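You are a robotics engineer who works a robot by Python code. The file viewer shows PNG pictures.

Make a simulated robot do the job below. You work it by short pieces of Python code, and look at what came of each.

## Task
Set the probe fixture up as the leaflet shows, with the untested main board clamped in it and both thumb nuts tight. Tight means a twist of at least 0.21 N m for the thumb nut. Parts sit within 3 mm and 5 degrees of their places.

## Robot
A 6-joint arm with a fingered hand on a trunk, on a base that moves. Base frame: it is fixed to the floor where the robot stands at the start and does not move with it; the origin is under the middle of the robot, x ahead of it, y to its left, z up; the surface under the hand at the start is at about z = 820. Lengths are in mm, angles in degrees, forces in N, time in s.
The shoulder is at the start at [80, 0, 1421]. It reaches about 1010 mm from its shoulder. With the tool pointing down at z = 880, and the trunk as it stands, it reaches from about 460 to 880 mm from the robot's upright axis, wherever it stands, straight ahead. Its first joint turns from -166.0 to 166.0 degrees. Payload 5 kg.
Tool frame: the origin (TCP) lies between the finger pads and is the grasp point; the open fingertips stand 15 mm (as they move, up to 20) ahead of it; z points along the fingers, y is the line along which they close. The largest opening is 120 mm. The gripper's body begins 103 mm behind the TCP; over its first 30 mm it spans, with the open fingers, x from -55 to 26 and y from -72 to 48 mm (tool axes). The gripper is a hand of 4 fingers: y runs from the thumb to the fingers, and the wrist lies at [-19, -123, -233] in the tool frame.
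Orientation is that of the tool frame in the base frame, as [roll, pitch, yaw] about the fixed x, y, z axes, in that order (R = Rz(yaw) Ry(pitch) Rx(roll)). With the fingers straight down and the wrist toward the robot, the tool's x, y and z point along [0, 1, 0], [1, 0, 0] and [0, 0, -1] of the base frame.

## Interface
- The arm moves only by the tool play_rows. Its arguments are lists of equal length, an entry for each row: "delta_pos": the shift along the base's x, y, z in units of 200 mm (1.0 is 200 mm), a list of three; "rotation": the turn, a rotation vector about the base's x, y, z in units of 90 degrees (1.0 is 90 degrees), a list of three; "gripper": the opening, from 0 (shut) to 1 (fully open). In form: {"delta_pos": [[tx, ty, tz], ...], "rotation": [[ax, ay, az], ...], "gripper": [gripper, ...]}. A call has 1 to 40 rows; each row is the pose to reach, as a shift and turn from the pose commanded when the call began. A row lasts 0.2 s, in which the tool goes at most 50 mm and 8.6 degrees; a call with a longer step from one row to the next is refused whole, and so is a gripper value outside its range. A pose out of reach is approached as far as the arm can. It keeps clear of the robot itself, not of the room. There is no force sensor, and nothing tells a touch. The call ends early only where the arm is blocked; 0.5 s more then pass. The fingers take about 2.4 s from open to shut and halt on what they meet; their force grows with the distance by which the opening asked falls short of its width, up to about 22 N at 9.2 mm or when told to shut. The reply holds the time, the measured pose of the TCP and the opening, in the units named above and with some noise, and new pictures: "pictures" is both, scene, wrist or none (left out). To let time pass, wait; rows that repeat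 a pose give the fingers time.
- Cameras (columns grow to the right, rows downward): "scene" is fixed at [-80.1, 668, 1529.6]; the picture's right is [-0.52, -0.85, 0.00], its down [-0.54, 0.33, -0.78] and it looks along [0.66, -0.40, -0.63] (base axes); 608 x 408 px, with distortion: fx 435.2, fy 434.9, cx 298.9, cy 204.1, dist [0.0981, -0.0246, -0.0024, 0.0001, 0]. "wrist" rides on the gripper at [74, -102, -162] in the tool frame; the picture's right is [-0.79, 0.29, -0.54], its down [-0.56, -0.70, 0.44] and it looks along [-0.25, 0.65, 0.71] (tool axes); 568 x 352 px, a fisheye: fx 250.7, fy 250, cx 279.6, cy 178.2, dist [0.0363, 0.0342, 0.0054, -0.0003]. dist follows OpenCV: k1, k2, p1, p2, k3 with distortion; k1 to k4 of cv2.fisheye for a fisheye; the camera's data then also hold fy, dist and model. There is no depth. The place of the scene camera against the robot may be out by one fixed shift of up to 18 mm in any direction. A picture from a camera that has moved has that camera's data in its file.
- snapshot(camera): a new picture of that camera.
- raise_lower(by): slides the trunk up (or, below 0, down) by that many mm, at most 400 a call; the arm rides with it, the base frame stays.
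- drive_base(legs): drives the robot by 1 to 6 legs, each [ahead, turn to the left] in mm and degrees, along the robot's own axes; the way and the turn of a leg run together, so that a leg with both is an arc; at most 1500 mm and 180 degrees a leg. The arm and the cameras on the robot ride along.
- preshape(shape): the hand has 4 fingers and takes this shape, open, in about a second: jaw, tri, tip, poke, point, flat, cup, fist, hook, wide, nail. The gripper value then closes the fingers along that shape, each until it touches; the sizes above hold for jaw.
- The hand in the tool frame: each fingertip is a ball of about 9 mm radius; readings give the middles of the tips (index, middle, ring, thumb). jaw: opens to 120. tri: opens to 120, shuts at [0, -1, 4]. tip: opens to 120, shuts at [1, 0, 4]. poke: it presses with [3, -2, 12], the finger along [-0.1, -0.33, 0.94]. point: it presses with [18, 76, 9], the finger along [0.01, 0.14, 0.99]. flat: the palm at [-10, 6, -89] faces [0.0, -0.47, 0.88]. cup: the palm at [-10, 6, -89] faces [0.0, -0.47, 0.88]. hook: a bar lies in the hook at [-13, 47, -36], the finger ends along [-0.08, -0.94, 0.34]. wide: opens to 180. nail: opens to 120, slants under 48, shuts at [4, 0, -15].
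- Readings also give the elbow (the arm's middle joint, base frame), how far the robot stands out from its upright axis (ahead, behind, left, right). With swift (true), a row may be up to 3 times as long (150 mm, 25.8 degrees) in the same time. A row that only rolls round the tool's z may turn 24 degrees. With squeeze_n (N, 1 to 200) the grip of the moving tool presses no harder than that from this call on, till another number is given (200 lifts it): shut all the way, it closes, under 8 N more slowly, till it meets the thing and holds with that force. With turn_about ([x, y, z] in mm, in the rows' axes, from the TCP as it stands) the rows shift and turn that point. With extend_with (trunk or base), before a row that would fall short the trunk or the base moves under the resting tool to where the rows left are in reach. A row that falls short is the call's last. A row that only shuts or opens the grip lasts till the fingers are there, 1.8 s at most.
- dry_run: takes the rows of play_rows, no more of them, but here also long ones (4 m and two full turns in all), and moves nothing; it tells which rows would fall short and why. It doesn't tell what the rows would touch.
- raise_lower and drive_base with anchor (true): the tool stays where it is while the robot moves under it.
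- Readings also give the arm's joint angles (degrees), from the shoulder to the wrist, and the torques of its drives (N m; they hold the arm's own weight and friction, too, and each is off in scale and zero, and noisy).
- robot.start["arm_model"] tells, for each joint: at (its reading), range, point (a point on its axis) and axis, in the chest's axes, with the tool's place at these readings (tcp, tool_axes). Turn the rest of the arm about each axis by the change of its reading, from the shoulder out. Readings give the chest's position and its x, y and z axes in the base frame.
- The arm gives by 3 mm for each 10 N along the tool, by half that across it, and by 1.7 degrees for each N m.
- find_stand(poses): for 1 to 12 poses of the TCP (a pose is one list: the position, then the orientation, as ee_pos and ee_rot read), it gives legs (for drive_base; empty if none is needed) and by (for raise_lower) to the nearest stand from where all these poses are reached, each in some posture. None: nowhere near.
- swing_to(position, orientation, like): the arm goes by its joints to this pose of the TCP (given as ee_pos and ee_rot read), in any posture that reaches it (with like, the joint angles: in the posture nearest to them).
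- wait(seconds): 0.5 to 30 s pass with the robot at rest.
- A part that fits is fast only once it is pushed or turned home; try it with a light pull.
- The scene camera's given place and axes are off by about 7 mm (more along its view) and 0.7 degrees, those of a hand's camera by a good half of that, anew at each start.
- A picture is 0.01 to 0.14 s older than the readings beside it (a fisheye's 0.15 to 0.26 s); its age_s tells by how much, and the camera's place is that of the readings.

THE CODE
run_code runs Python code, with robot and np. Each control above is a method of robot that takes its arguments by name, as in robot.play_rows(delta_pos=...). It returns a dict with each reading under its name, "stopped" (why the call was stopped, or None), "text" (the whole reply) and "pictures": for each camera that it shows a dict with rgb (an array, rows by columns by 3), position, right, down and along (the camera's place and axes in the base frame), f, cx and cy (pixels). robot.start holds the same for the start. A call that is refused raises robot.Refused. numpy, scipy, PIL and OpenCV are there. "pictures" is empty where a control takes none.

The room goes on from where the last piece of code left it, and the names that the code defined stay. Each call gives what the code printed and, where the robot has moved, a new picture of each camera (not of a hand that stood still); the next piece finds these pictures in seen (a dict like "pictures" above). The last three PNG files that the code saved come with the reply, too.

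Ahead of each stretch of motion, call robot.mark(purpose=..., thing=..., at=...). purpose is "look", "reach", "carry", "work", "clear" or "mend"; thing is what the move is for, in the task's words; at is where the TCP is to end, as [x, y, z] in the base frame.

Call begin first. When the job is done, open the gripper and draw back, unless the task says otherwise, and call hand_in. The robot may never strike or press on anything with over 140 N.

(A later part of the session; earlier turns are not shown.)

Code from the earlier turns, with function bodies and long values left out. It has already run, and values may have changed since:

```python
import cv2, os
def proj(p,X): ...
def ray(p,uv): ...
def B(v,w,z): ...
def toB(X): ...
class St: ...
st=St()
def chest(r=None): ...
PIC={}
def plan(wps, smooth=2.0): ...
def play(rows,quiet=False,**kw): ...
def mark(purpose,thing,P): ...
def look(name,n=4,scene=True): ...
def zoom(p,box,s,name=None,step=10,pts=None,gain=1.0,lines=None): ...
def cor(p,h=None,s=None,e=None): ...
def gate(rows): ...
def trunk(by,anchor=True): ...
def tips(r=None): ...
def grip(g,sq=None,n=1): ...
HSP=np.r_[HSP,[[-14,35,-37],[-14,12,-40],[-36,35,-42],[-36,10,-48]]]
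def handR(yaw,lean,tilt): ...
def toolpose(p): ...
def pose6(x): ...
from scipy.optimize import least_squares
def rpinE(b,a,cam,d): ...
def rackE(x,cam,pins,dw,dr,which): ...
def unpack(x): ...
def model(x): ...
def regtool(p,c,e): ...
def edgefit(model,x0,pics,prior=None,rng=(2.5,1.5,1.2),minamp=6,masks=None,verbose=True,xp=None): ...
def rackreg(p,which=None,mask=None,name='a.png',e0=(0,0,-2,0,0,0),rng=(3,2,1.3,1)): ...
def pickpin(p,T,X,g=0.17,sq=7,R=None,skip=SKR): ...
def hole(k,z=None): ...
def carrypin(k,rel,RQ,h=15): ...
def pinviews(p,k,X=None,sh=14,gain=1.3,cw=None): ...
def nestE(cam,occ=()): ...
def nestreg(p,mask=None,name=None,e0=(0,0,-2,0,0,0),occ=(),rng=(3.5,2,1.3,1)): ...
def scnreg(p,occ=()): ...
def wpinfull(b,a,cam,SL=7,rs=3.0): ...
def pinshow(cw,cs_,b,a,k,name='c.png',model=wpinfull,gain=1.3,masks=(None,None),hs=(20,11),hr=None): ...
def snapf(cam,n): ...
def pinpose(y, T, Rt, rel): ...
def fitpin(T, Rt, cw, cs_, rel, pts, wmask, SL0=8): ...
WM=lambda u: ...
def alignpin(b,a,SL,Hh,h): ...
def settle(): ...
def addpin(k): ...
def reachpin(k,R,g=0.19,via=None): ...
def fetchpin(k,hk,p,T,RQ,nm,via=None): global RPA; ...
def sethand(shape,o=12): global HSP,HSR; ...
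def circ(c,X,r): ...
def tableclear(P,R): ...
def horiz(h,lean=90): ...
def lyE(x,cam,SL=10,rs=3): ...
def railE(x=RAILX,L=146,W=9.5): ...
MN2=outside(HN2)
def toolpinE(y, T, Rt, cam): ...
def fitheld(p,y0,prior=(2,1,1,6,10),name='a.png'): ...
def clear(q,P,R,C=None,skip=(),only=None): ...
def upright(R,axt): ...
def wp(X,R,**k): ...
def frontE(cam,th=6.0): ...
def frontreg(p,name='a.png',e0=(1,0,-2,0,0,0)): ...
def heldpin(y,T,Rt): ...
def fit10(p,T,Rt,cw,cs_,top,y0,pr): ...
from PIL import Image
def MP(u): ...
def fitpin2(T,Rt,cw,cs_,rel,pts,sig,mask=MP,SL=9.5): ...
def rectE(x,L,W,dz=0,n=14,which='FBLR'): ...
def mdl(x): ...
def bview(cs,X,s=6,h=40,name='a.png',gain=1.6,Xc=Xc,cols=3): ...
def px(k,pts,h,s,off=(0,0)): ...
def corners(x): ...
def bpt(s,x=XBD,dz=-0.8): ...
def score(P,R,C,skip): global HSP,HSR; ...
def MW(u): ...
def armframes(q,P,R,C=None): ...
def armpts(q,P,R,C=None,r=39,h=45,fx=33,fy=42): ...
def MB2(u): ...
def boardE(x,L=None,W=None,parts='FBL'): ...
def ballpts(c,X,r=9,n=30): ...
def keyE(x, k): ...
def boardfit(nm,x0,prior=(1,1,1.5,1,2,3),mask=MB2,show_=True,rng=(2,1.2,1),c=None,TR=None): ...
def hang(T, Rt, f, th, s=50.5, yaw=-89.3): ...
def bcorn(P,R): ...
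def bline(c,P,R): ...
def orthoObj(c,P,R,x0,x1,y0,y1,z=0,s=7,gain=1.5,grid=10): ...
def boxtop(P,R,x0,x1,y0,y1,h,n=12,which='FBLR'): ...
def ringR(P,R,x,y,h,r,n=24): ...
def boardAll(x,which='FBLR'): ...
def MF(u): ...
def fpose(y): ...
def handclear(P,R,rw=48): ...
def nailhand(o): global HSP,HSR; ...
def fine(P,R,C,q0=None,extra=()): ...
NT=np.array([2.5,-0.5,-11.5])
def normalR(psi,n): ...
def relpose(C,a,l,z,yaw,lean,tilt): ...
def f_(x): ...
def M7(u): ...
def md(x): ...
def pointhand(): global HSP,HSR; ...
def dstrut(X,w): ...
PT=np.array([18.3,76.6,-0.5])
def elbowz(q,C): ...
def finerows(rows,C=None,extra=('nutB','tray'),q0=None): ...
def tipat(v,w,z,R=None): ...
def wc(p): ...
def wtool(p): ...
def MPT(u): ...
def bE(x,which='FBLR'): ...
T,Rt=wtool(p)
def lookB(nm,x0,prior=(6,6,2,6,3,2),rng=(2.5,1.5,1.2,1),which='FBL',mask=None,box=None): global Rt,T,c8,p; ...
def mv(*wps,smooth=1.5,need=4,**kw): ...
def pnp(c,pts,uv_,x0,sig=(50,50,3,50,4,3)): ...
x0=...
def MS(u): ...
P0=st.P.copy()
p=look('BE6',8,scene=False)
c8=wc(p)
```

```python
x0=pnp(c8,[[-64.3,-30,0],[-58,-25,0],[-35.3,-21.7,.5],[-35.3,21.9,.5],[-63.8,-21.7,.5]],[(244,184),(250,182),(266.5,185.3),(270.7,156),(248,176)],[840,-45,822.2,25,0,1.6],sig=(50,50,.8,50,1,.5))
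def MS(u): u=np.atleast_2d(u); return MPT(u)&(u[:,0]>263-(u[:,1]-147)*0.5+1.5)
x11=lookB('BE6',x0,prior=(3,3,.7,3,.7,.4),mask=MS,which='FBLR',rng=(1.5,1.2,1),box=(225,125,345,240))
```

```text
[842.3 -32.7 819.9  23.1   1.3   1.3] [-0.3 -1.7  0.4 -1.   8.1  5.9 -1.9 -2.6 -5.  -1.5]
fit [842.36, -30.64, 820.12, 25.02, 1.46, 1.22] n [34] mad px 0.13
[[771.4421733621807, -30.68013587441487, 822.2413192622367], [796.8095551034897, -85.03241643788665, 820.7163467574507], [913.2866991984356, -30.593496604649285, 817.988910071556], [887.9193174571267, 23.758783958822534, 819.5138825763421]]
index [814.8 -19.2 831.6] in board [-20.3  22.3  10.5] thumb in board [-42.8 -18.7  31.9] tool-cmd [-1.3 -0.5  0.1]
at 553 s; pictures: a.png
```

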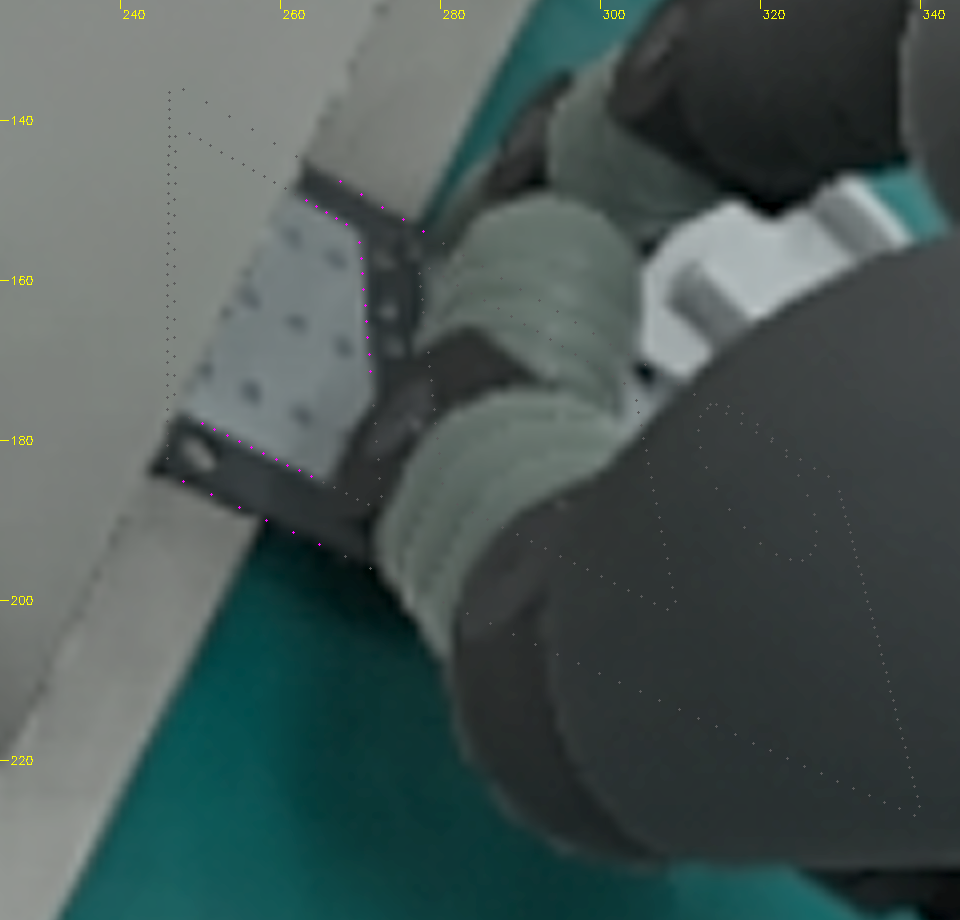

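```python
C=chest(); Q0=np.array(st.r['joint angles'])
for X in ((863,9,850),(880,-20,835)):
    res=[]
    for psi in (78,84,90,96):
        for lean in (0,6,12,18,24):
            for tilt in (-8,-13):
                R=handR(psi,lean,tilt); a=fine(B(*X)-R@PT,R,C); res.append((a[0],a[1],a[2],psi,lean,tilt,np.round(a[3]).tolist()))
    res.sort(key=lambda t:-t[0]); [print(X,r_) for r_ in res[:4]]
```

```text
(863, 9, 850) (31.5, 'wall', 11, 90, 24, -13, [-25.0, 44.0, 0.0, 71.0, 25.0, -66.0, -58.0])
(863, 9, 850) (27.3, 'wall', 11, 84, 12, -13, [-25.0, 46.0, 0.0, 68.0, 26.0, -69.0, -47.0])
(863, 9, 850) (27.2, 'wall', 11, 96, 24, -8, [-25.0, 48.0, 0.0, 66.0, 25.0, -70.0, -62.0])
(863, 9, 850) (25.5, 'wall', 11, 90, 18, -13, [-24.0, 46.0, 0.0, 67.0, 28.0, -68.0, -57.0])
(880, -20, 835) (24.1, 'wall', 11, 78, 18, -13, [-25.0, 40.0, 0.0, 77.0, 18.0, -67.0, -44.0])
(880, -20, 835) (22.4, 'wall', 11, 84, 24, -13, [-24.0, 40.0, 0.0, 76.0, 21.0, -66.0, -53.0])
(880, -20, 835) (19.1, 'leaf', -362, 84, 24, -8, [-26.0, 42.0, 0.0, 75.0, 15.0, -70.0, -50.0])
(880, -20, 835) (19.0, 'wall', 11, 78, 12, -8, [-25.0, 44.0, 0.0, 72.0, 18.0, -73.0, -39.0])
at 553 s; pictures: none, as the robot has not moved
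```

```python
RP2=handR(82,12,-12); OFF=B(-1.7,-0.3,-0.8)
P0=st.P.copy()
mv(dict(P=P0+B(1,4,18),v=10),dict(P=tipat(862,10,856,RP2)-OFF,R=RP2,v=20),smooth=1.6); settle()
p=look('BE7',8,scene=False); c8=wc(p); zoom(c8,(170,90,380,330),4,'w.png',gain=1.4,pts=proj(c8,bcorn(*pose6([841,-34,822.5,25,1,1]))));
x12=lookB('BE7',[841,-34,822.5,25,1,1],prior=(4,4,1.5,4,2,1),which='FBLR',rng=(4,2.5,1.5,1.2,1))
```

```text
fine: worst (17.6, 'leaf', 21, 936) row 5 of 6 lowest elbow 931 q end [-26.  46.   0.  69.  23. -71. -43.]
t 555.0 bench [872.7 -67.2 846.2] err [-1.7 -0.5  1.7] [ 0.  -0.  -0.1] w 0.0 q [-25.8, 45.8, 0.0, 70.4, 22.8, -71.2, -42.7] stopped None
fit [842.71, -34.43, 823.43, 24.48, 0.53, 0.25] n [153] mad px 0.22
[[771.7615824919366, -33.776029386994466, 823.9863371501726], [796.624940328843, -88.37917249643488, 823.4293814572155], [913.6594835626522, -35.08221096171278, 822.8729812235831], [888.7961257257458, 19.520932147727635, 823.4299369165402]]
index [863.3   9.9 857.2] in board [37.  32.1 33.6] thumb in board [ 4.3 -1.6 54.8] tool-cmd [-1.2  0.   1. ]
at 555 s; pictures: scene, wrist, w.png, a.png
```

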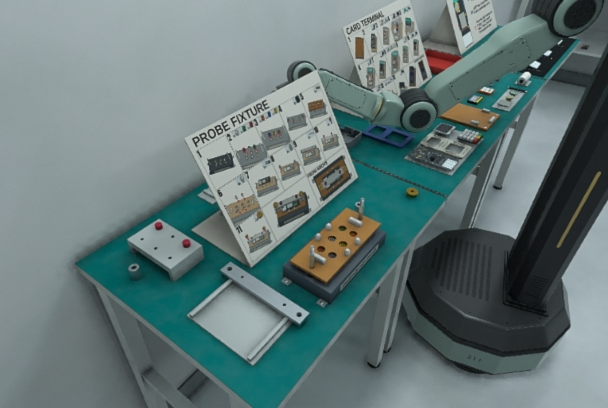

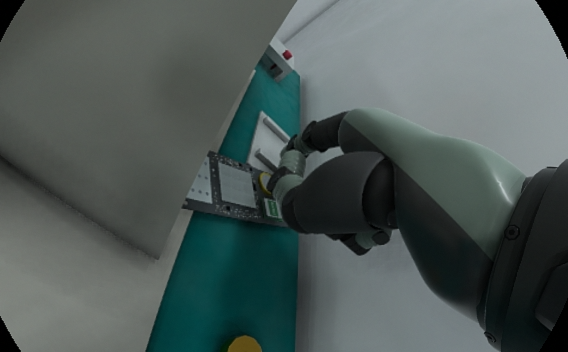

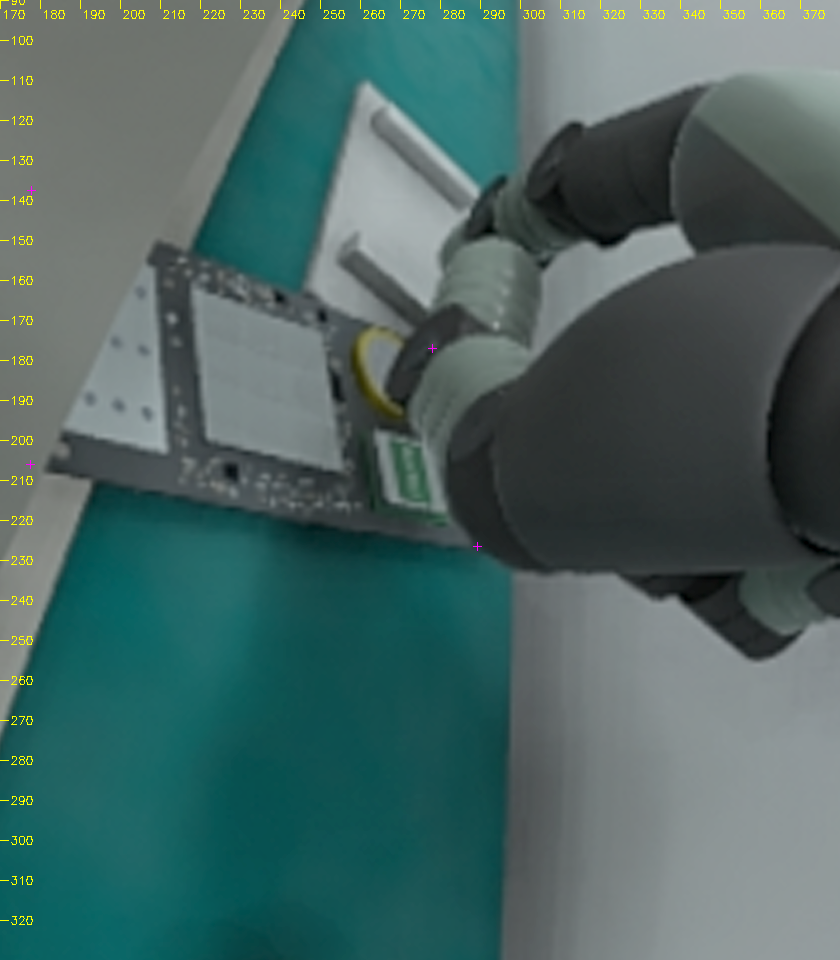

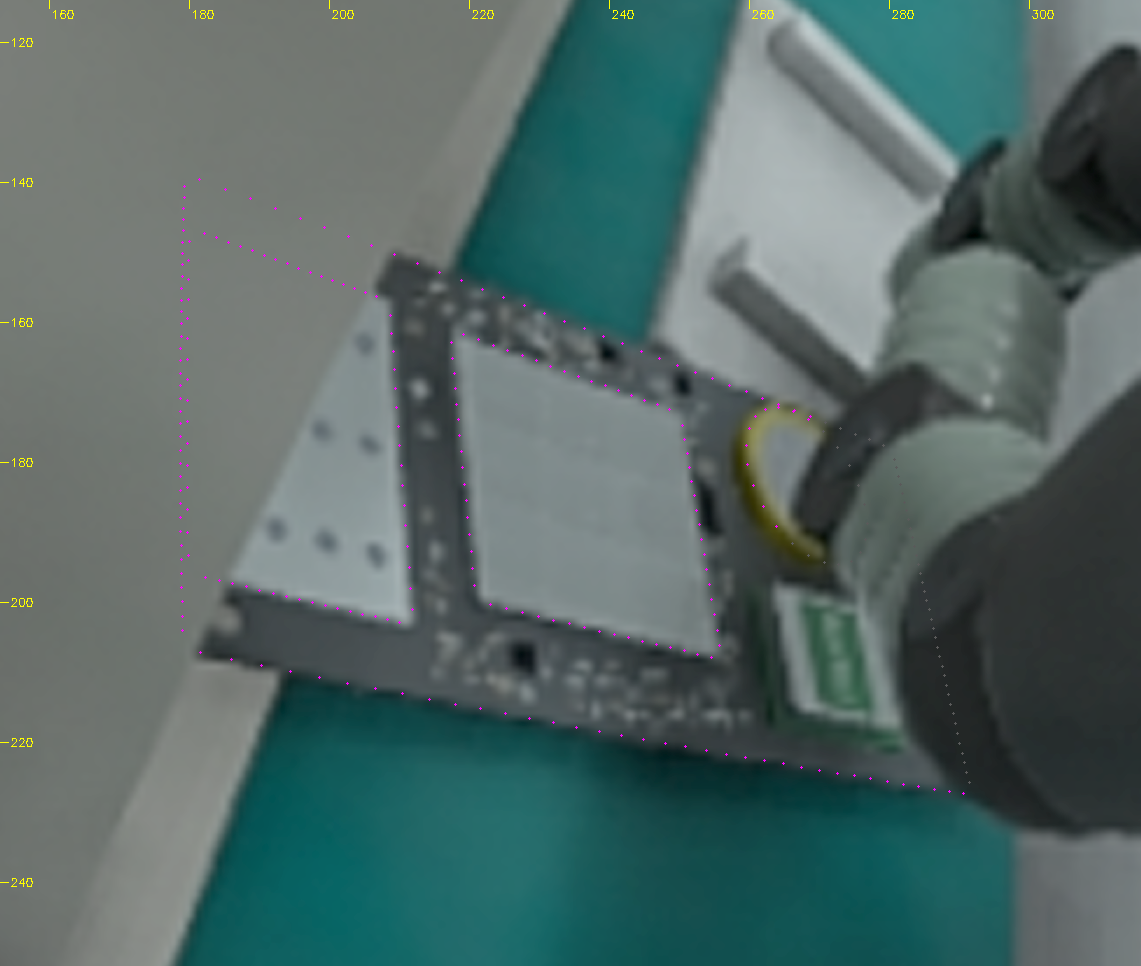

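```python
XF=x12.copy(); Pf,Rf=pose6(XF); nailhand(60)
for z in (1090,1140,1190):
    Cz=chest().copy(); Cz[2,3]=z
    for xg in (-2,-8):
        for psi in (108,111,114.5):
            out=[]
            for lean in (0,3,6,9,12):
                R=handR(psi,lean,-1.5); a=fine(Pf+Rf@[xg,0,7]-R@NT,R,Cz); out.append((round(float(a[0])),a[1]))
            print(z,xg,psi,out,np.round(a[3]),round(elbowz(a[3],Cz)[2]))
```

```text
1090 -2 108 [(-57, 'reach'), (-1, 'wall'), (10, 'wall'), (21, 'wall'), (21, 'leaf')] [-28.  64.   0.  49.  29. -85. -62.] 948
1090 -2 111 [(-64, 'reach'), (-7, 'wall'), (3, 'wall'), (14, 'wall'), (23, 'leaf')] [-28.  66.   0.  46.  30. -85. -66.] 957
1090 -2 114.5 [(-72, 'reach'), (-61, 'reach'), (-4, 'wall'), (7, 'wall'), (17, 'wall')] [-27.  67.   0.  43.  32. -85. -70.] 968
1090 -8 108 [(-6, 'wall'), (4, 'wall'), (15, 'wall'), (22, 'leaf'), (20, 'leaf')] [-28.  63.   0.  52.  29. -86. -61.] 940
1090 -8 111 [(-58, 'reach'), (-2, 'wall'), (9, 'wall'), (20, 'wall'), (22, 'leaf')] [-28.  64.   0.  49.  30. -86. -65.] 948
1090 -8 114.5 [(-66, 'reach'), (-53, 'reach'), (2, 'wall'), (12, 'wall'), (23, 'wall')] [-27.  66.   0.  46.  32. -87. -69.] 959
1140 -2 108 [(-62, 'reach'), (-1, 'wall'), (10, 'wall'), (17, 'leaf'), (15, 'leaf')] [-28.  61.   0.  47.  29. -80. -65.] 979
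1140 -2 111 [(-68, 'reach'), (-58, 'reach'), (4, 'wall'), (14, 'wall'), (17, 'leaf')] [-28.  63.   0.  44.  31. -81. -68.] 988
1140 -2 114.5 [(-76, 'reach'), (-65, 'reach'), (-3, 'wall'), (7, 'wall'), (17, 'wall')] [-27.  65.   0.  40.  32. -81. -73.] 1000
1140 -8 108 [(-56, 'reach'), (5, 'wall'), (15, 'wall'), (16, 'leaf'), (14, 'leaf')] [-28.  60.   0.  50.  29. -82. -64.] 970
1140 -8 111 [(-63, 'reach'), (-1, 'wall'), (9, 'wall'), (17, 'leaf'), (16, 'leaf')] [-28.  61.   0.  47.  31. -82. -67.] 979
1140 -8 114.5 [(-70, 'reach'), (-60, 'reach'), (2, 'wall'), (12, 'wall'), (18, 'leaf')] [-27.  63.   0.  43.  32. -82. -72.] 990
1190 -2 108 [(-69, 'reach'), (-59, 'reach'), (9, 'leaf'), (10, 'leaf'), (9, 'leaf')] [-28.  59.   0.  43.  30. -75. -68.] 1016
1190 -2 111 [(-76, 'reach'), (-65, 'reach'), (-52, 'reach'), (10, 'leaf'), (10, 'leaf')] [-28.  61.   0.  39.  31. -75. -72.] 1027
1190 -2 114.5 [(-84, 'reach'), (-73, 'reach'), (-62, 'reach'), (7, 'wall'), (12, 'leaf')] [-27.  63.   0.  34.  33. -75. -76.] 1041
1190 -8 108 [(-64, 'reach'), (5, 'wall'), (10, 'leaf'), (10, 'leaf'), (8, 'leaf')] [-28.  58.   0.  46.  30. -76. -67.] 1007
1190 -8 111 [(-70, 'reach'), (-60, 'reach'), (9, 'leaf'), (11, 'leaf'), (10, 'leaf')] [-28.  59.   0.  43.  31. -76. -71.] 1016
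1190 -8 114.5 [(-78, 'reach'), (-67, 'reach'), (-57, 'reach'), (10, 'leaf'), (11, 'leaf')] [-27.  61.   0.  38.  33. -77. -75.] 1029
at 555 s; pictures: none, as the robot has not moved
```

```python
RG=handR(112.5,8,-1.5); Cz=chest().copy(); Cz[2,3]-=45
Gg=Pf+Rf@[0,0,7]-RG@NT; print(toB(Gg))
PS=B(843,-62,858)
pointhand(); rows=plan([dict(P=PS,R=RG,v=20,w=6)],1.6); m,qa=finerows(rows)
for o in (120,60):
    nailhand(o); 
    if o>100: HSP[:2,2]=4; HSP[2:4]=[[0,-68,-20],[0,66,-18]]; HSP[4:6]=[[0,-58,-55],[0,58,-45]]
    print(o,fine(PS,RG,chest(),q0=qa,extra=('nutB',))[:3],fine(PS,RG,Cz,q0=qa,extra=('nutB',))[:3])
nailhand(60); sv=(st.P.copy(),st.R.copy()); st.P,st.R=PS,RG
try: finerows(plan([dict(P=Gg+[0,0,14],v=12),dict(P=Gg,v=5)],1.5),Cz,q0=qa)
finally: st.P,st.R=sv
```

```text
[846.2 -32.2 819.4]
fine: worst (9.3, 'wall', -413, 1029) row 6 of 7 lowest elbow 940 q end [-25.  61.   0.  45.  33. -85. -69.]
120 (9.3, 'wall', -413) (9.3, 'wall', -413)
60 (9.3, 'wall', -413) (9.3, 'wall', -413)
fine: worst (5.7, 'wall', -413, 1036) row 4 of 8 lowest elbow 1002 q end [-27.  69.   0.  30.  33. -78. -72.]
at 555 s; pictures: none, as the robot has not moved
```

```python
RG=handR(112,9.5,-1.5); Gg=Pf+Rf@[-2,0,7]-RG@NT
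PS=B(842,-58,856)
mark('reach','main board',Gg)
pointhand(); mv(dict(P=PS-OFF,R=RG,v=20,w=6),smooth=1.6,need=7)
trunk(-45,anchor=True)
st.r=robot.preshape(shape='nail'); st.g=1.0; tips(); nailhand(64)
mv(dict(P=Gg+B(-0.5,-8,26)-OFF,g=0.54,v=12,n=4),dict(P=Gg+[0,0,14]-OFF,v=7),smooth=1.4,need=6,squeeze_n=5); settle(); tips()
p=look('BF1',8,scene=False); zoom(p,(170,90,380,352),4,'w.png',gain=1.4);
```

```text
fine: worst (15.2, 'wall', -413, 1023) row 6 of 7 lowest elbow 940 q end [-26.  60.   0.  47.  32. -84. -69.]
t 557.2 bench [841.7 -59.2 857.4] err [-2.  -1.5  0.6] [ 0.1  0.1 -0.1] w 0.0 q [-25.8, 59.7, 0.0, 48.6, 32.6, -85.1, -68.0] stopped None
t 558.5 bench [841.6 -56.8 859.2] err [-2.1  0.9  2.4] [ 0.3  0.2 -0.2] w 0.0 q [-25.8, 62.3, 0.0, 50.6, 32.5, -88.9, -65.5] stopped None
[500.0, -553.7, 1146.9] [-424.0, 416.0]
tips [ 1.4 69.3  3.8] [  3.  -60.6   4.7] mid [2.2 4.3 4.2] gap 111.9 width 109.2
fine: worst (12.1, 'wall', -413, 1020) row 7 of 8 lowest elbow 995 q end [-27.  66.   0.  38.  32. -81. -70.]
t 561.5 bench [843.4 -33.4 836. ] err [-3.  -0.7  1.7] [ 0.2  0.4 -0.3] w 69.0 q [-27.1, 65.7, 0.0, 39.3, 32.3, -81.6, -68.6] stopped None
tips [-0.3 40.2 -1. ] [  0.4 -43.   -1.7] mid [ 0.1 -1.4 -1.4] gap 65.2 width 64.3
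at 562 s; pictures: scene, wrist, w.png
```

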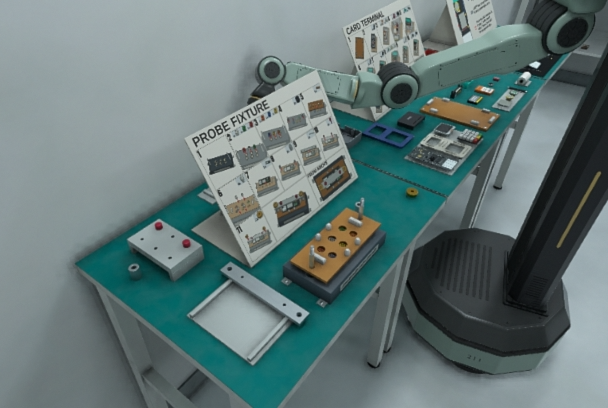

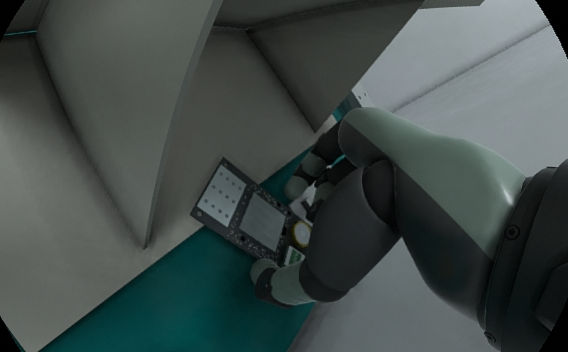

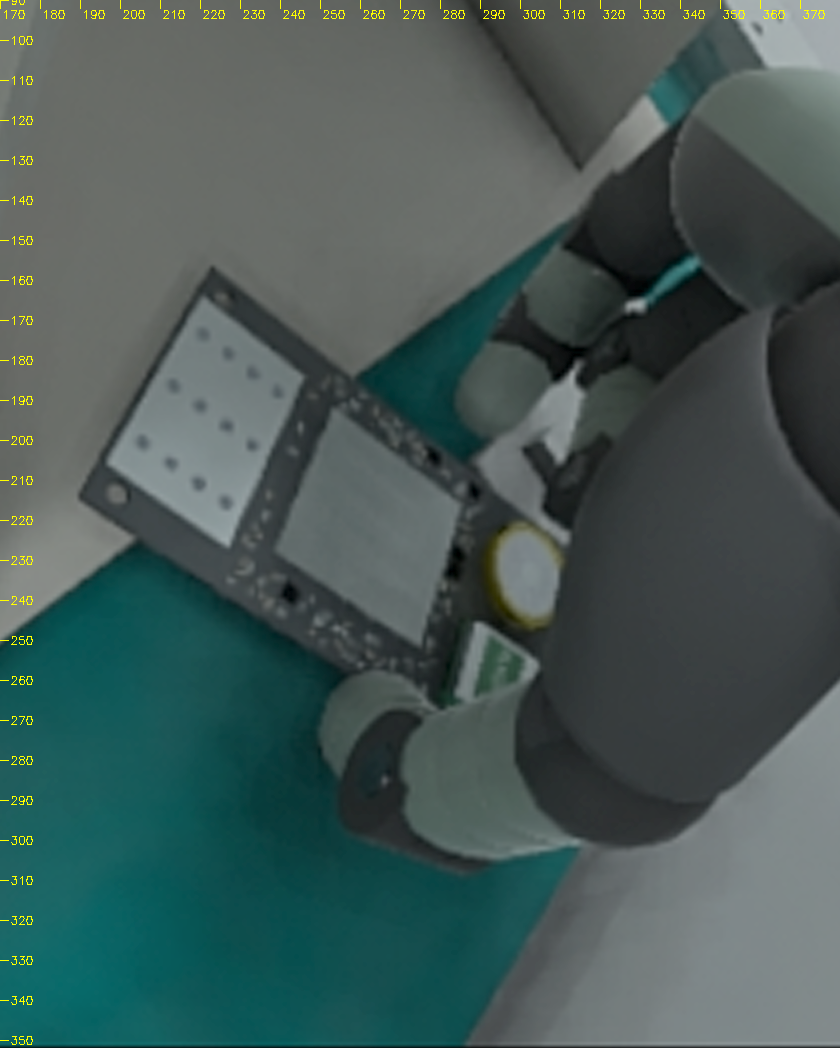

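```python
_m2=np.zeros((352,568),np.uint8); cv2.fillPoly(_m2,[np.array([(280,190),(292,165),(318,130),(345,105),(568,104),(568,352),(470,352),(420,300),(397,238),(350,300),(285,312),(250,297),(246,268),(258,254),(275,258),(300,255),(306,225),(300,205),(288,204)])],1)
def MN3(u):
    u=np.atleast_2d(u); return _m2[np.clip(u[:,1].astype(int),0,351),np.clip(u[:,0].astype(int),0,567)]==0
x13=lookB('BF1',XF,prior=(3,3,2,3,1.5,1),which='FBL',mask=MN3,rng=(3,2,1.2,1),box=(180,145,325,310))
print(toB(np.array(st.r['ee_pos'])-st.P))
Pb,Rb=pose6(x13); print('tool axes in board',(Rb.T@Rt).round(3))
```

```text
fit [842.36, -34.33, 821.17, 24.62, 1.64, 0.42] n [207] mad px 0.21
[[771.4202459560723, -33.86057880387518, 822.4896206383015], [796.4046244793245, -88.38438779456035, 820.7764122580606], [913.3007978929238, -34.78986292205414, 819.8428465410112], [888.3164193696715, 19.733946068631035, 821.5560549212521]]
index [829.2   2.9 835.8] in board [ 3.4 39.8 13.5] thumb in board [ -1.2 -43.3  13.8] tool-cmd [-2.3 -1.7 -0.8]
[-2.9 -0.9  1.8]
tool axes in board [[-1.   0.   0.2]
 [ 0.   1.  -0. ]
 [-0.2  0.  -1. ]]
at 562 s; pictures: a.png
```

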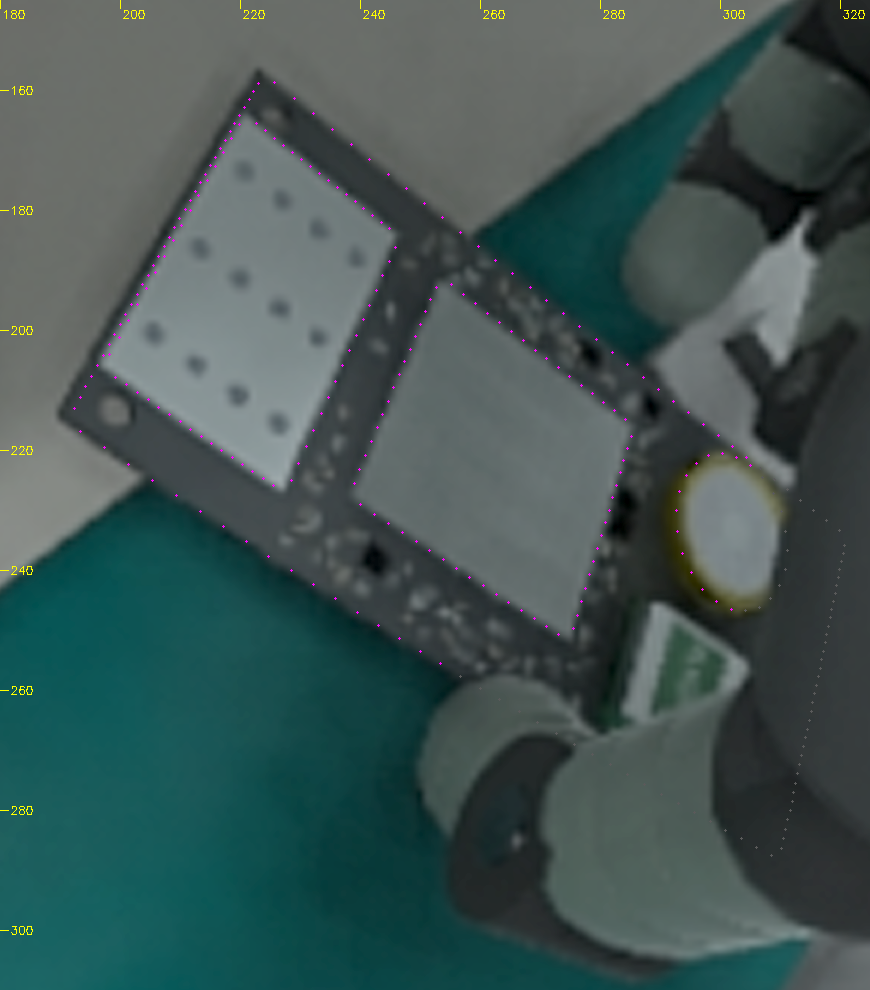

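```python
P0=st.P.copy(); sh=Rb@np.array([1.5,1.7,0]); sh[2]=0; nailhand(56)
rows=[(P0+sh*0.6+[0,0,-1.5],st.R.copy(),0.47),(P0+sh+[0,0,-5],st.R.copy(),0.47),(P0+sh+[0,0,-8.5],st.R.copy(),0.47),(P0+sh+[0,0,-10.5],st.R.copy(),0.47)]
finerows(rows); gate(rows); print(st.r['joint torques']); play(rows,squeeze_n=5); settle(); tips(); print(st.r['joint torques'])
x14=lookB('BF2',x13,prior=(3,3,2,3,1.5,1),which='FB',mask=MN3,rng=(2,1.2,1),box=(180,145,325,310))
zoom(p,(245,170,320,300),8,'b.png',gain=1.7);
```

```text
fine: worst (11.4, 'wall', -413, 1022) row 1 of 4 lowest elbow 1021 q end [-27.  67.   0.  35.  32. -79. -71.]
[1.42, 34.89, 0.55, 9.15, 1.01, 0.84, -0.09]
t 563.3 bench [845.7 -30.6 825.7] err [-1.3 -0.1  1.9] [ 0.2  0.4 -0.3] w 59.1 q [-27.2, 66.2, 0.0, 36.7, 32.4, -79.7, -69.7] stopped None
tips [ 1.1 33.3 -6.7] [  0.8 -35.9  -8.1] mid [ 1.  -1.3 -7.4] gap 51.2 width 57.8
[0.63, 33.93, 0.56, 8.73, 1.01, 0.78, -0.1]
fit [840.24, -34.23, 821.87, 24.07, 1.83, 1.03] n [161] mad px 0.14
[[769.3260973720346, -33.11409032100465, 823.9796824162074], [793.7876770701508, -87.86769732897581, 822.0630086595758], [911.1538873645895, -35.35276994999141, 819.7575621731885], [886.6923076664732, 19.400837057979743, 821.6742359298202]]
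index [829.3  -1.9 830.3] in board [ 3.1 34.2  7.4] thumb in board [  0.7 -34.9   9. ] tool-cmd [-3.3 -1.3 -0.9]
at 564 s; pictures: scene, wrist, a.png, b.png
```

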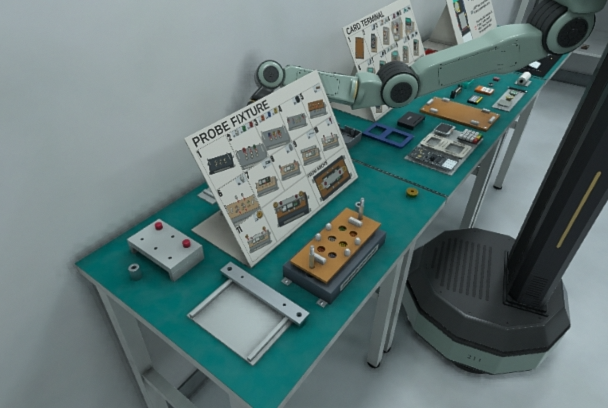

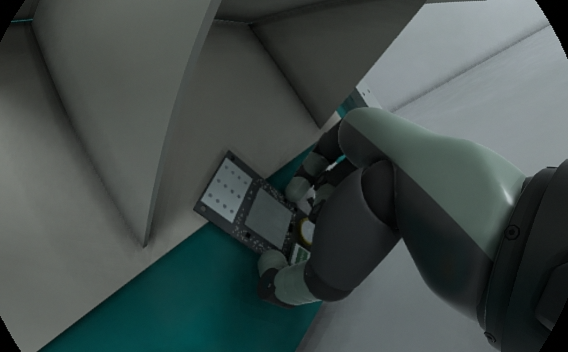

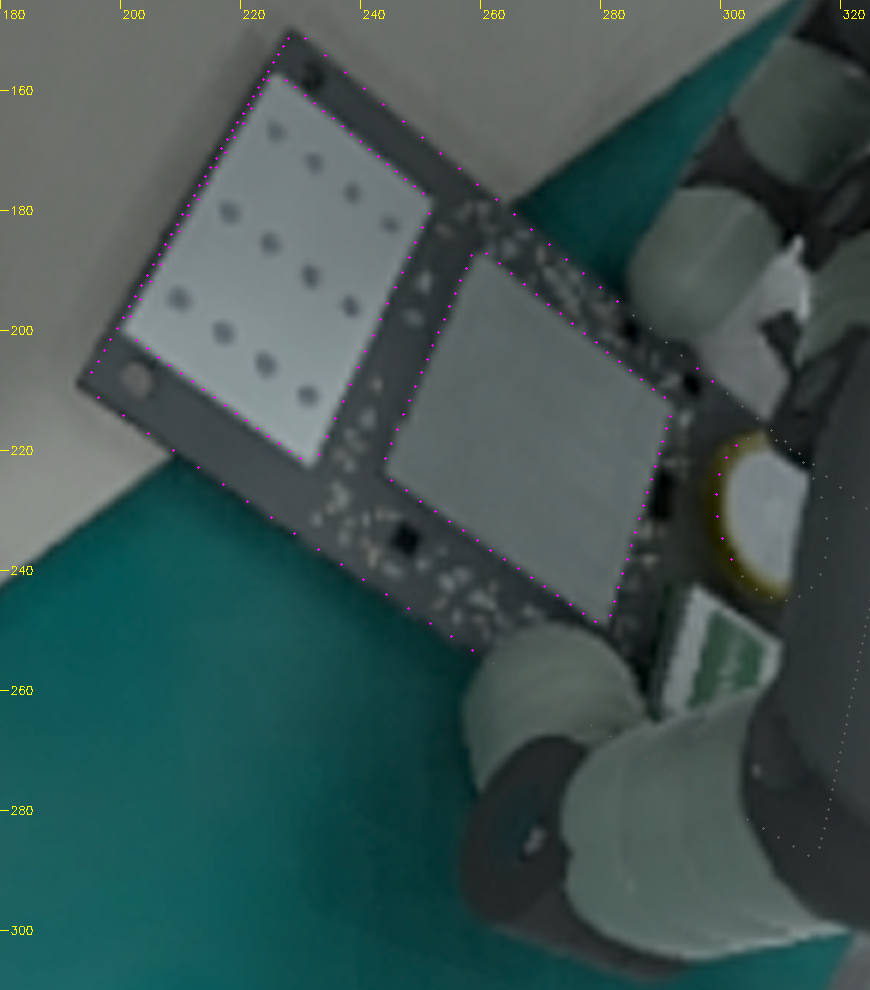

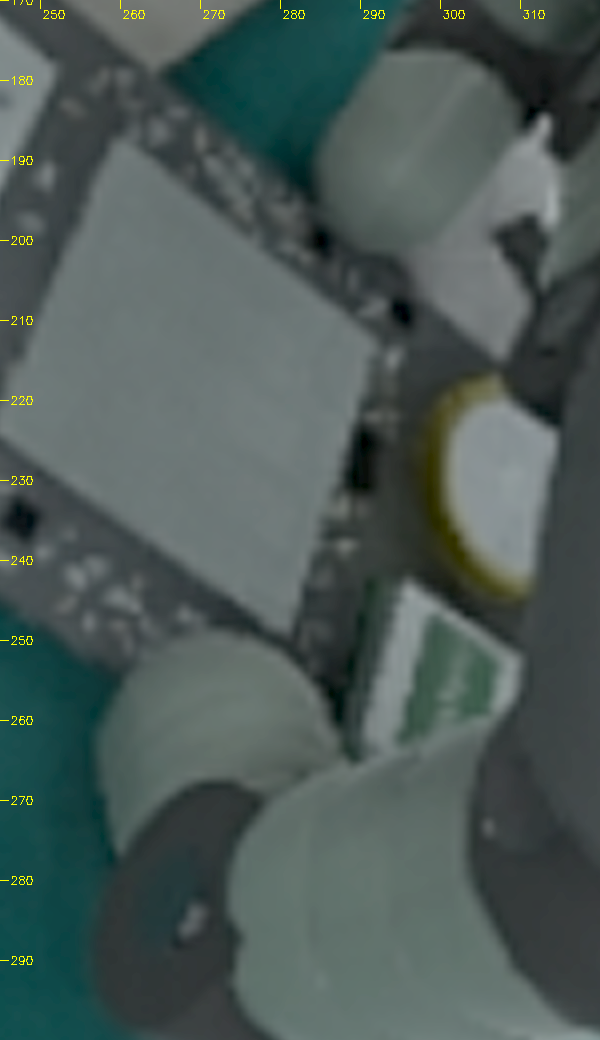

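```python
P0=st.P.copy(); nailhand(50)
rows=[(P0+[0,0,-2],st.R.copy(),0.415),(P0+[0,0,-4],st.R.copy(),0.415),(P0+[0,0,-5],st.R.copy(),0.415)]
play(rows,squeeze_n=6); settle(); tips(); print(st.r['joint torques'])
x15=lookB('BF3',x14,prior=(3,3,2,3,1.5,2),which='FB',mask=MN3,rng=(2,1.2,1),box=(180,145,325,310))
Image.fromarray(np.hstack([zoom(PIC['BF2'],(245,170,320,300),8,gain=1.7),zoom(p,(245,170,320,300),8,gain=1.7)])).save('b.png')
```

```text
t 564.9 bench [845.3 -30.2 823.9] err [-1.7  0.2  5.1] [ 0.2  0.3 -0.3] w 54.8 q [-27.2, 66.1, 0.0, 36.4, 32.5, -79.3, -70.0] stopped None
tips [  2.3  33.4 -10.2] [ -0.1 -34.6 -11. ] mid [  1.1  -0.6 -10.6] gap 50.0 width 54.1
[0.44, 31.51, 0.58, 7.03, 0.84, 0.47, -0.08]
fit [840.56, -33.82, 821.97, 24.21, 2.03, 1.48] n [117] mad px 0.12
[[769.6676827157172, -32.88505174497844, 824.684018370625], [794.2555942026527, -87.57424881951522, 822.5565005556356], [911.4595256217768, -34.75140844533672, 819.2480273873445], [886.8716141348413, 19.93778862920005, 821.3755452023339]]
index [830.4  -1.9 831.7] in board [ 3.6 33.6  8.7] thumb in board [  3.1 -34.4  10.3] tool-cmd [-0.7 -0.7  2.3]
at 565 s; pictures: scene, wrist, a.png, b.png
```

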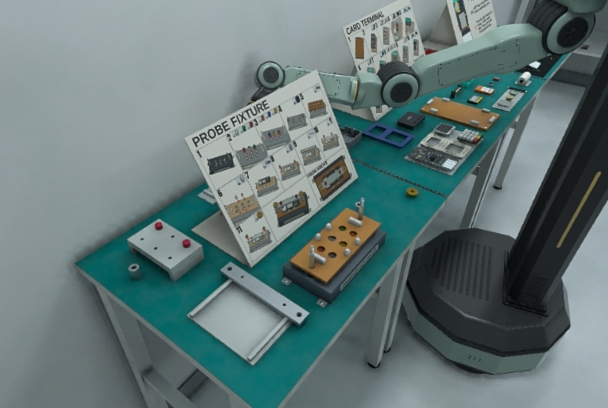

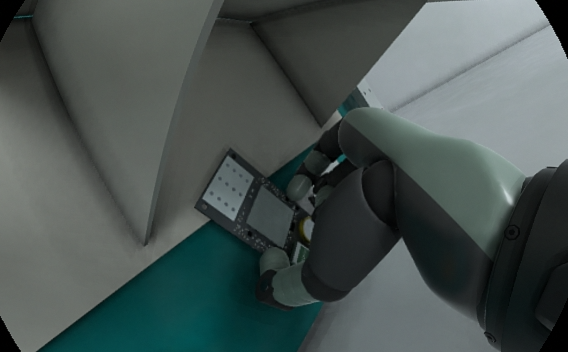

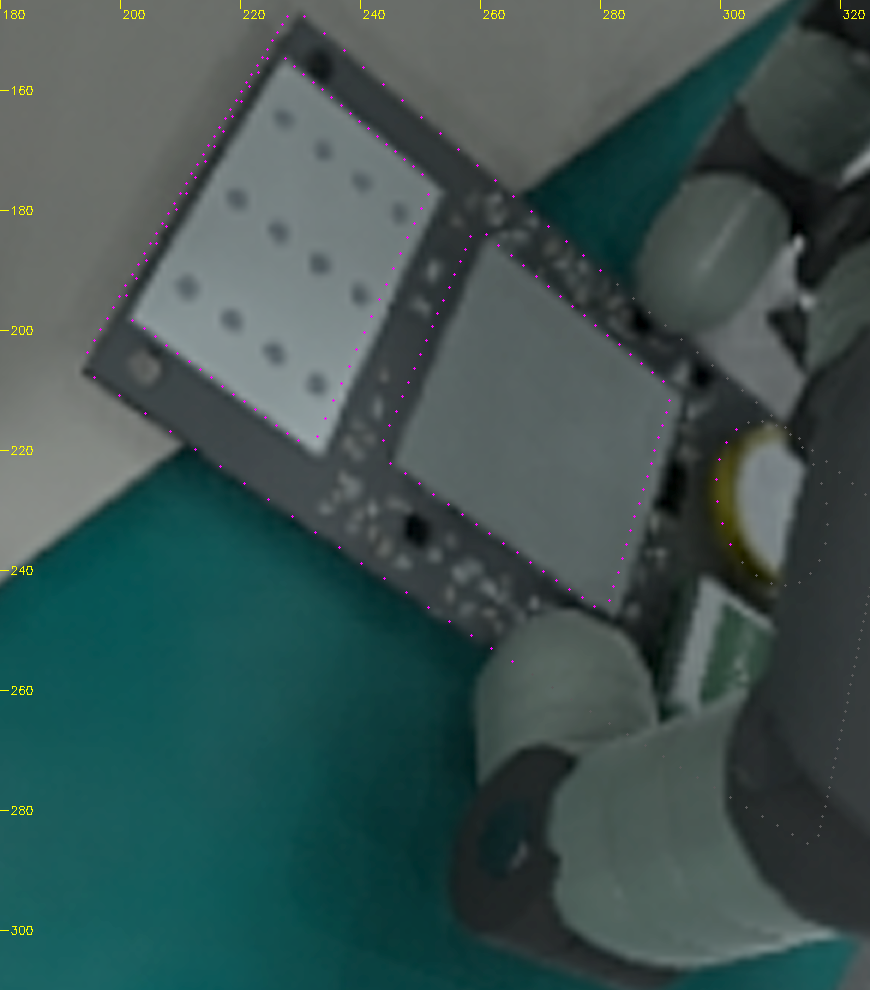

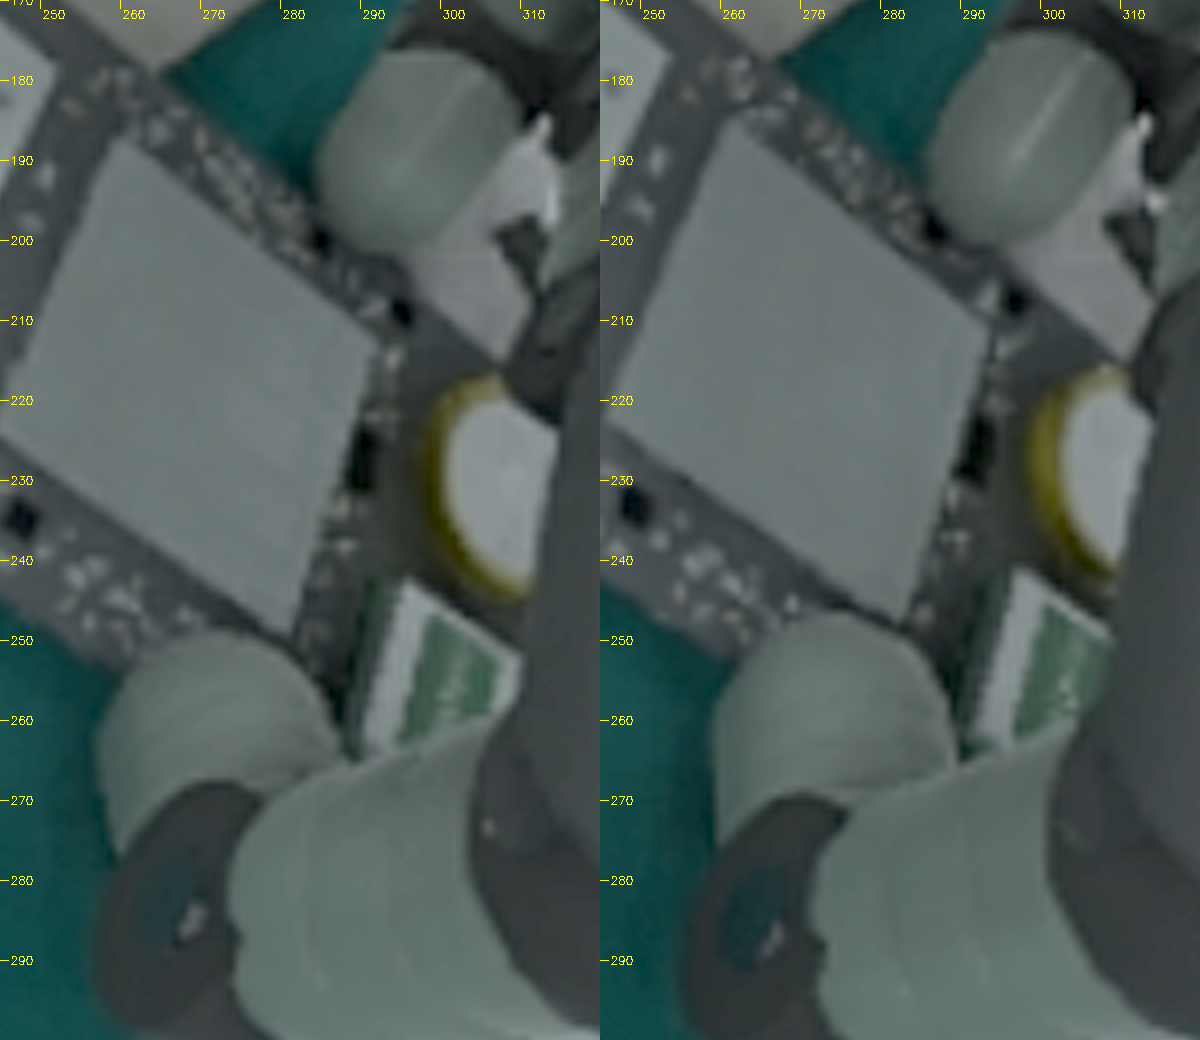

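```python
grip(0.0,6); tips(); print(st.r['joint torques'])
mark('carry','main board',B(490,70,870))
P0=st.P.copy()
mv(dict(P=P0+B(-1,-1,15),v=4),smooth=1.2,need=6); settle(); tips()
p=look('BF4',8,scene=False)
Image.fromarray(np.hstack([zoom(PIC['BF3'],(180,135,325,310),5,gain=1.6),zoom(p,(180,135,325,310),5,gain=1.6)])).save('b.png')
```

```text
t 565.7 bench [846.  -30.3 823.6] err [-1.1  0.2  4.8] [ 0.2  0.3 -0.3] w 53.9 q [-27.2, 66.0, 0.0, 36.3, 32.5, -79.3, -70.1] stopped None
tips [  2.3  33.4 -10.2] [ -0.2 -35.8 -11.2] mid [  1.   -1.2 -10.7] gap 51.3 width 53.9
[0.46, 31.74, 0.61, 7.44, 1.01, 0.53, -0.07]
fine: worst (11.6, 'wall', -413, 1021) row 0 of 5 lowest elbow 1021 q end [-27.  67.   0.  37.  32. -80. -70.]
t 567.2 bench [842.9 -31.2 834.3] err [-3.2  0.3  0.5] [ 0.2  0.4 -0.3] w 52.7 q [-27.2, 65.9, 0.0, 38.8, 32.3, -81.3, -68.8] stopped None
tips [  3.4  32.2 -14.6] [  1.9 -31.3 -15.9] mid [  2.6   0.5 -15.2] gap 45.5 width 43.8
at 569 s; pictures: scene, wrist, b.png
```

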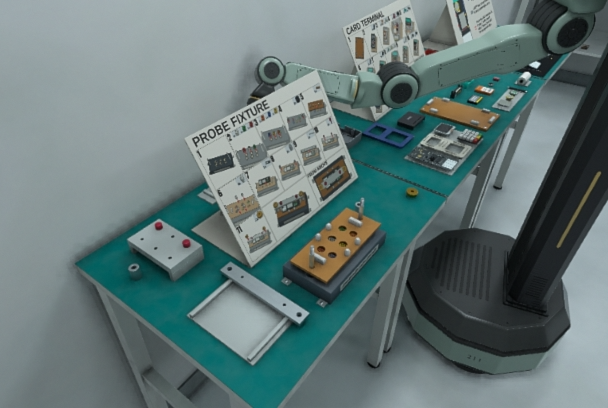

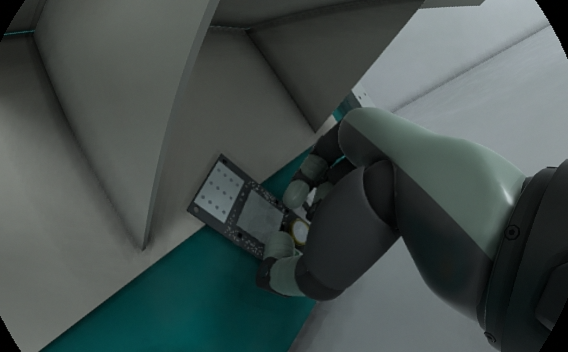

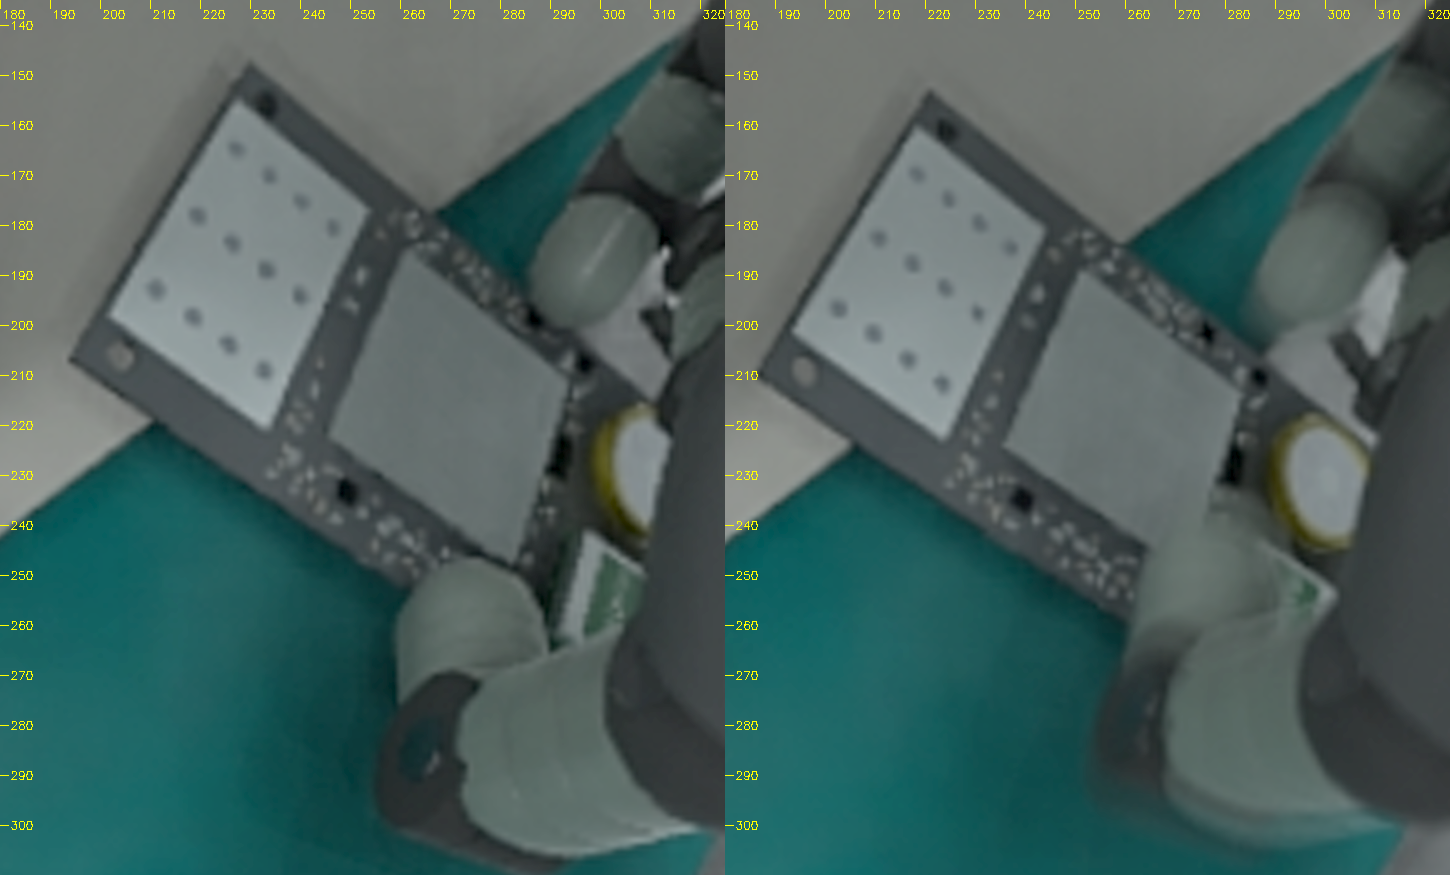

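```python
settle(); tips()
BL_=130.0; KP=np.array([-63.4,-35.2,-21.6,21.8,0.5])
x16=lookB('BF5',x13,prior=(3,3,2,3,1.5,1),which='FBL',mask=MN2,rng=(3,2,1.2,1),box=(180,145,325,310))
cz=cor(PIC['Z0']); Tz,Rz_=toolpose(PIC['Z0'])
for u in ((281.7,202.5),(283,205.5),(286,208.3),(290,209.6)):
    d=Rz_.T@ray(cz,np.array(u,float))[0]; o=Rz_.T@(cz['position']-Tz)
    print(u,[np.round(o+d*(z-o[2])/d[2],1).tolist() for z in (-3,-4.5,-6)])
zoom(cz,(272,180,315,222),20,'b.png',gain=1.8,step=5,lines=[ballpts(cz,Tz+Rz_@np.array([4.2,20,-13.6]))]);
```

```text
tips [  5.8   6.3 -15. ] [  3.   -9.  -15.6] mid [  4.4  -1.4 -15.3] gap -2.4 width 0.0
fit [839.24, -32.65, 819.1, 24.24, 2.5, 1.01] n [144] mad px 0.13
[[767.695685688634, -32.04580220153144, 821.5570350174173], [792.3046529610043, -86.70410980555596, 818.9363214406914], [910.7842322520283, -33.25041271442025, 816.6359827023555], [886.1752649796578, 21.407894889604304, 819.2566962790814]]
index [834.  -30.9 846.9] in board [-4.5  5.  27.6] thumb in board [ -2.5 -10.4  28.9] tool-cmd [-2.2 -1.8 -0.9]
(281.7, 202.5) [[6.7, 19.2, -3.0], [7.4, 18.1, -4.5], [8.0, 16.9, -6.0]]
(283, 205.5) [[4.6, 17.3, -3.0], [5.3, 16.2, -4.5], [5.9, 15.0, -6.0]]
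(286, 208.3) [[1.1, 16.6, -3.0], [1.8, 15.5, -4.5], [2.5, 14.3, -6.0]]
(290, 209.6) [[-2.8, 17.9, -3.0], [-2.1, 16.7, -4.5], [-1.4, 15.6, -6.0]]
at 570 s; pictures: scene, wrist, a.png, b.png
```

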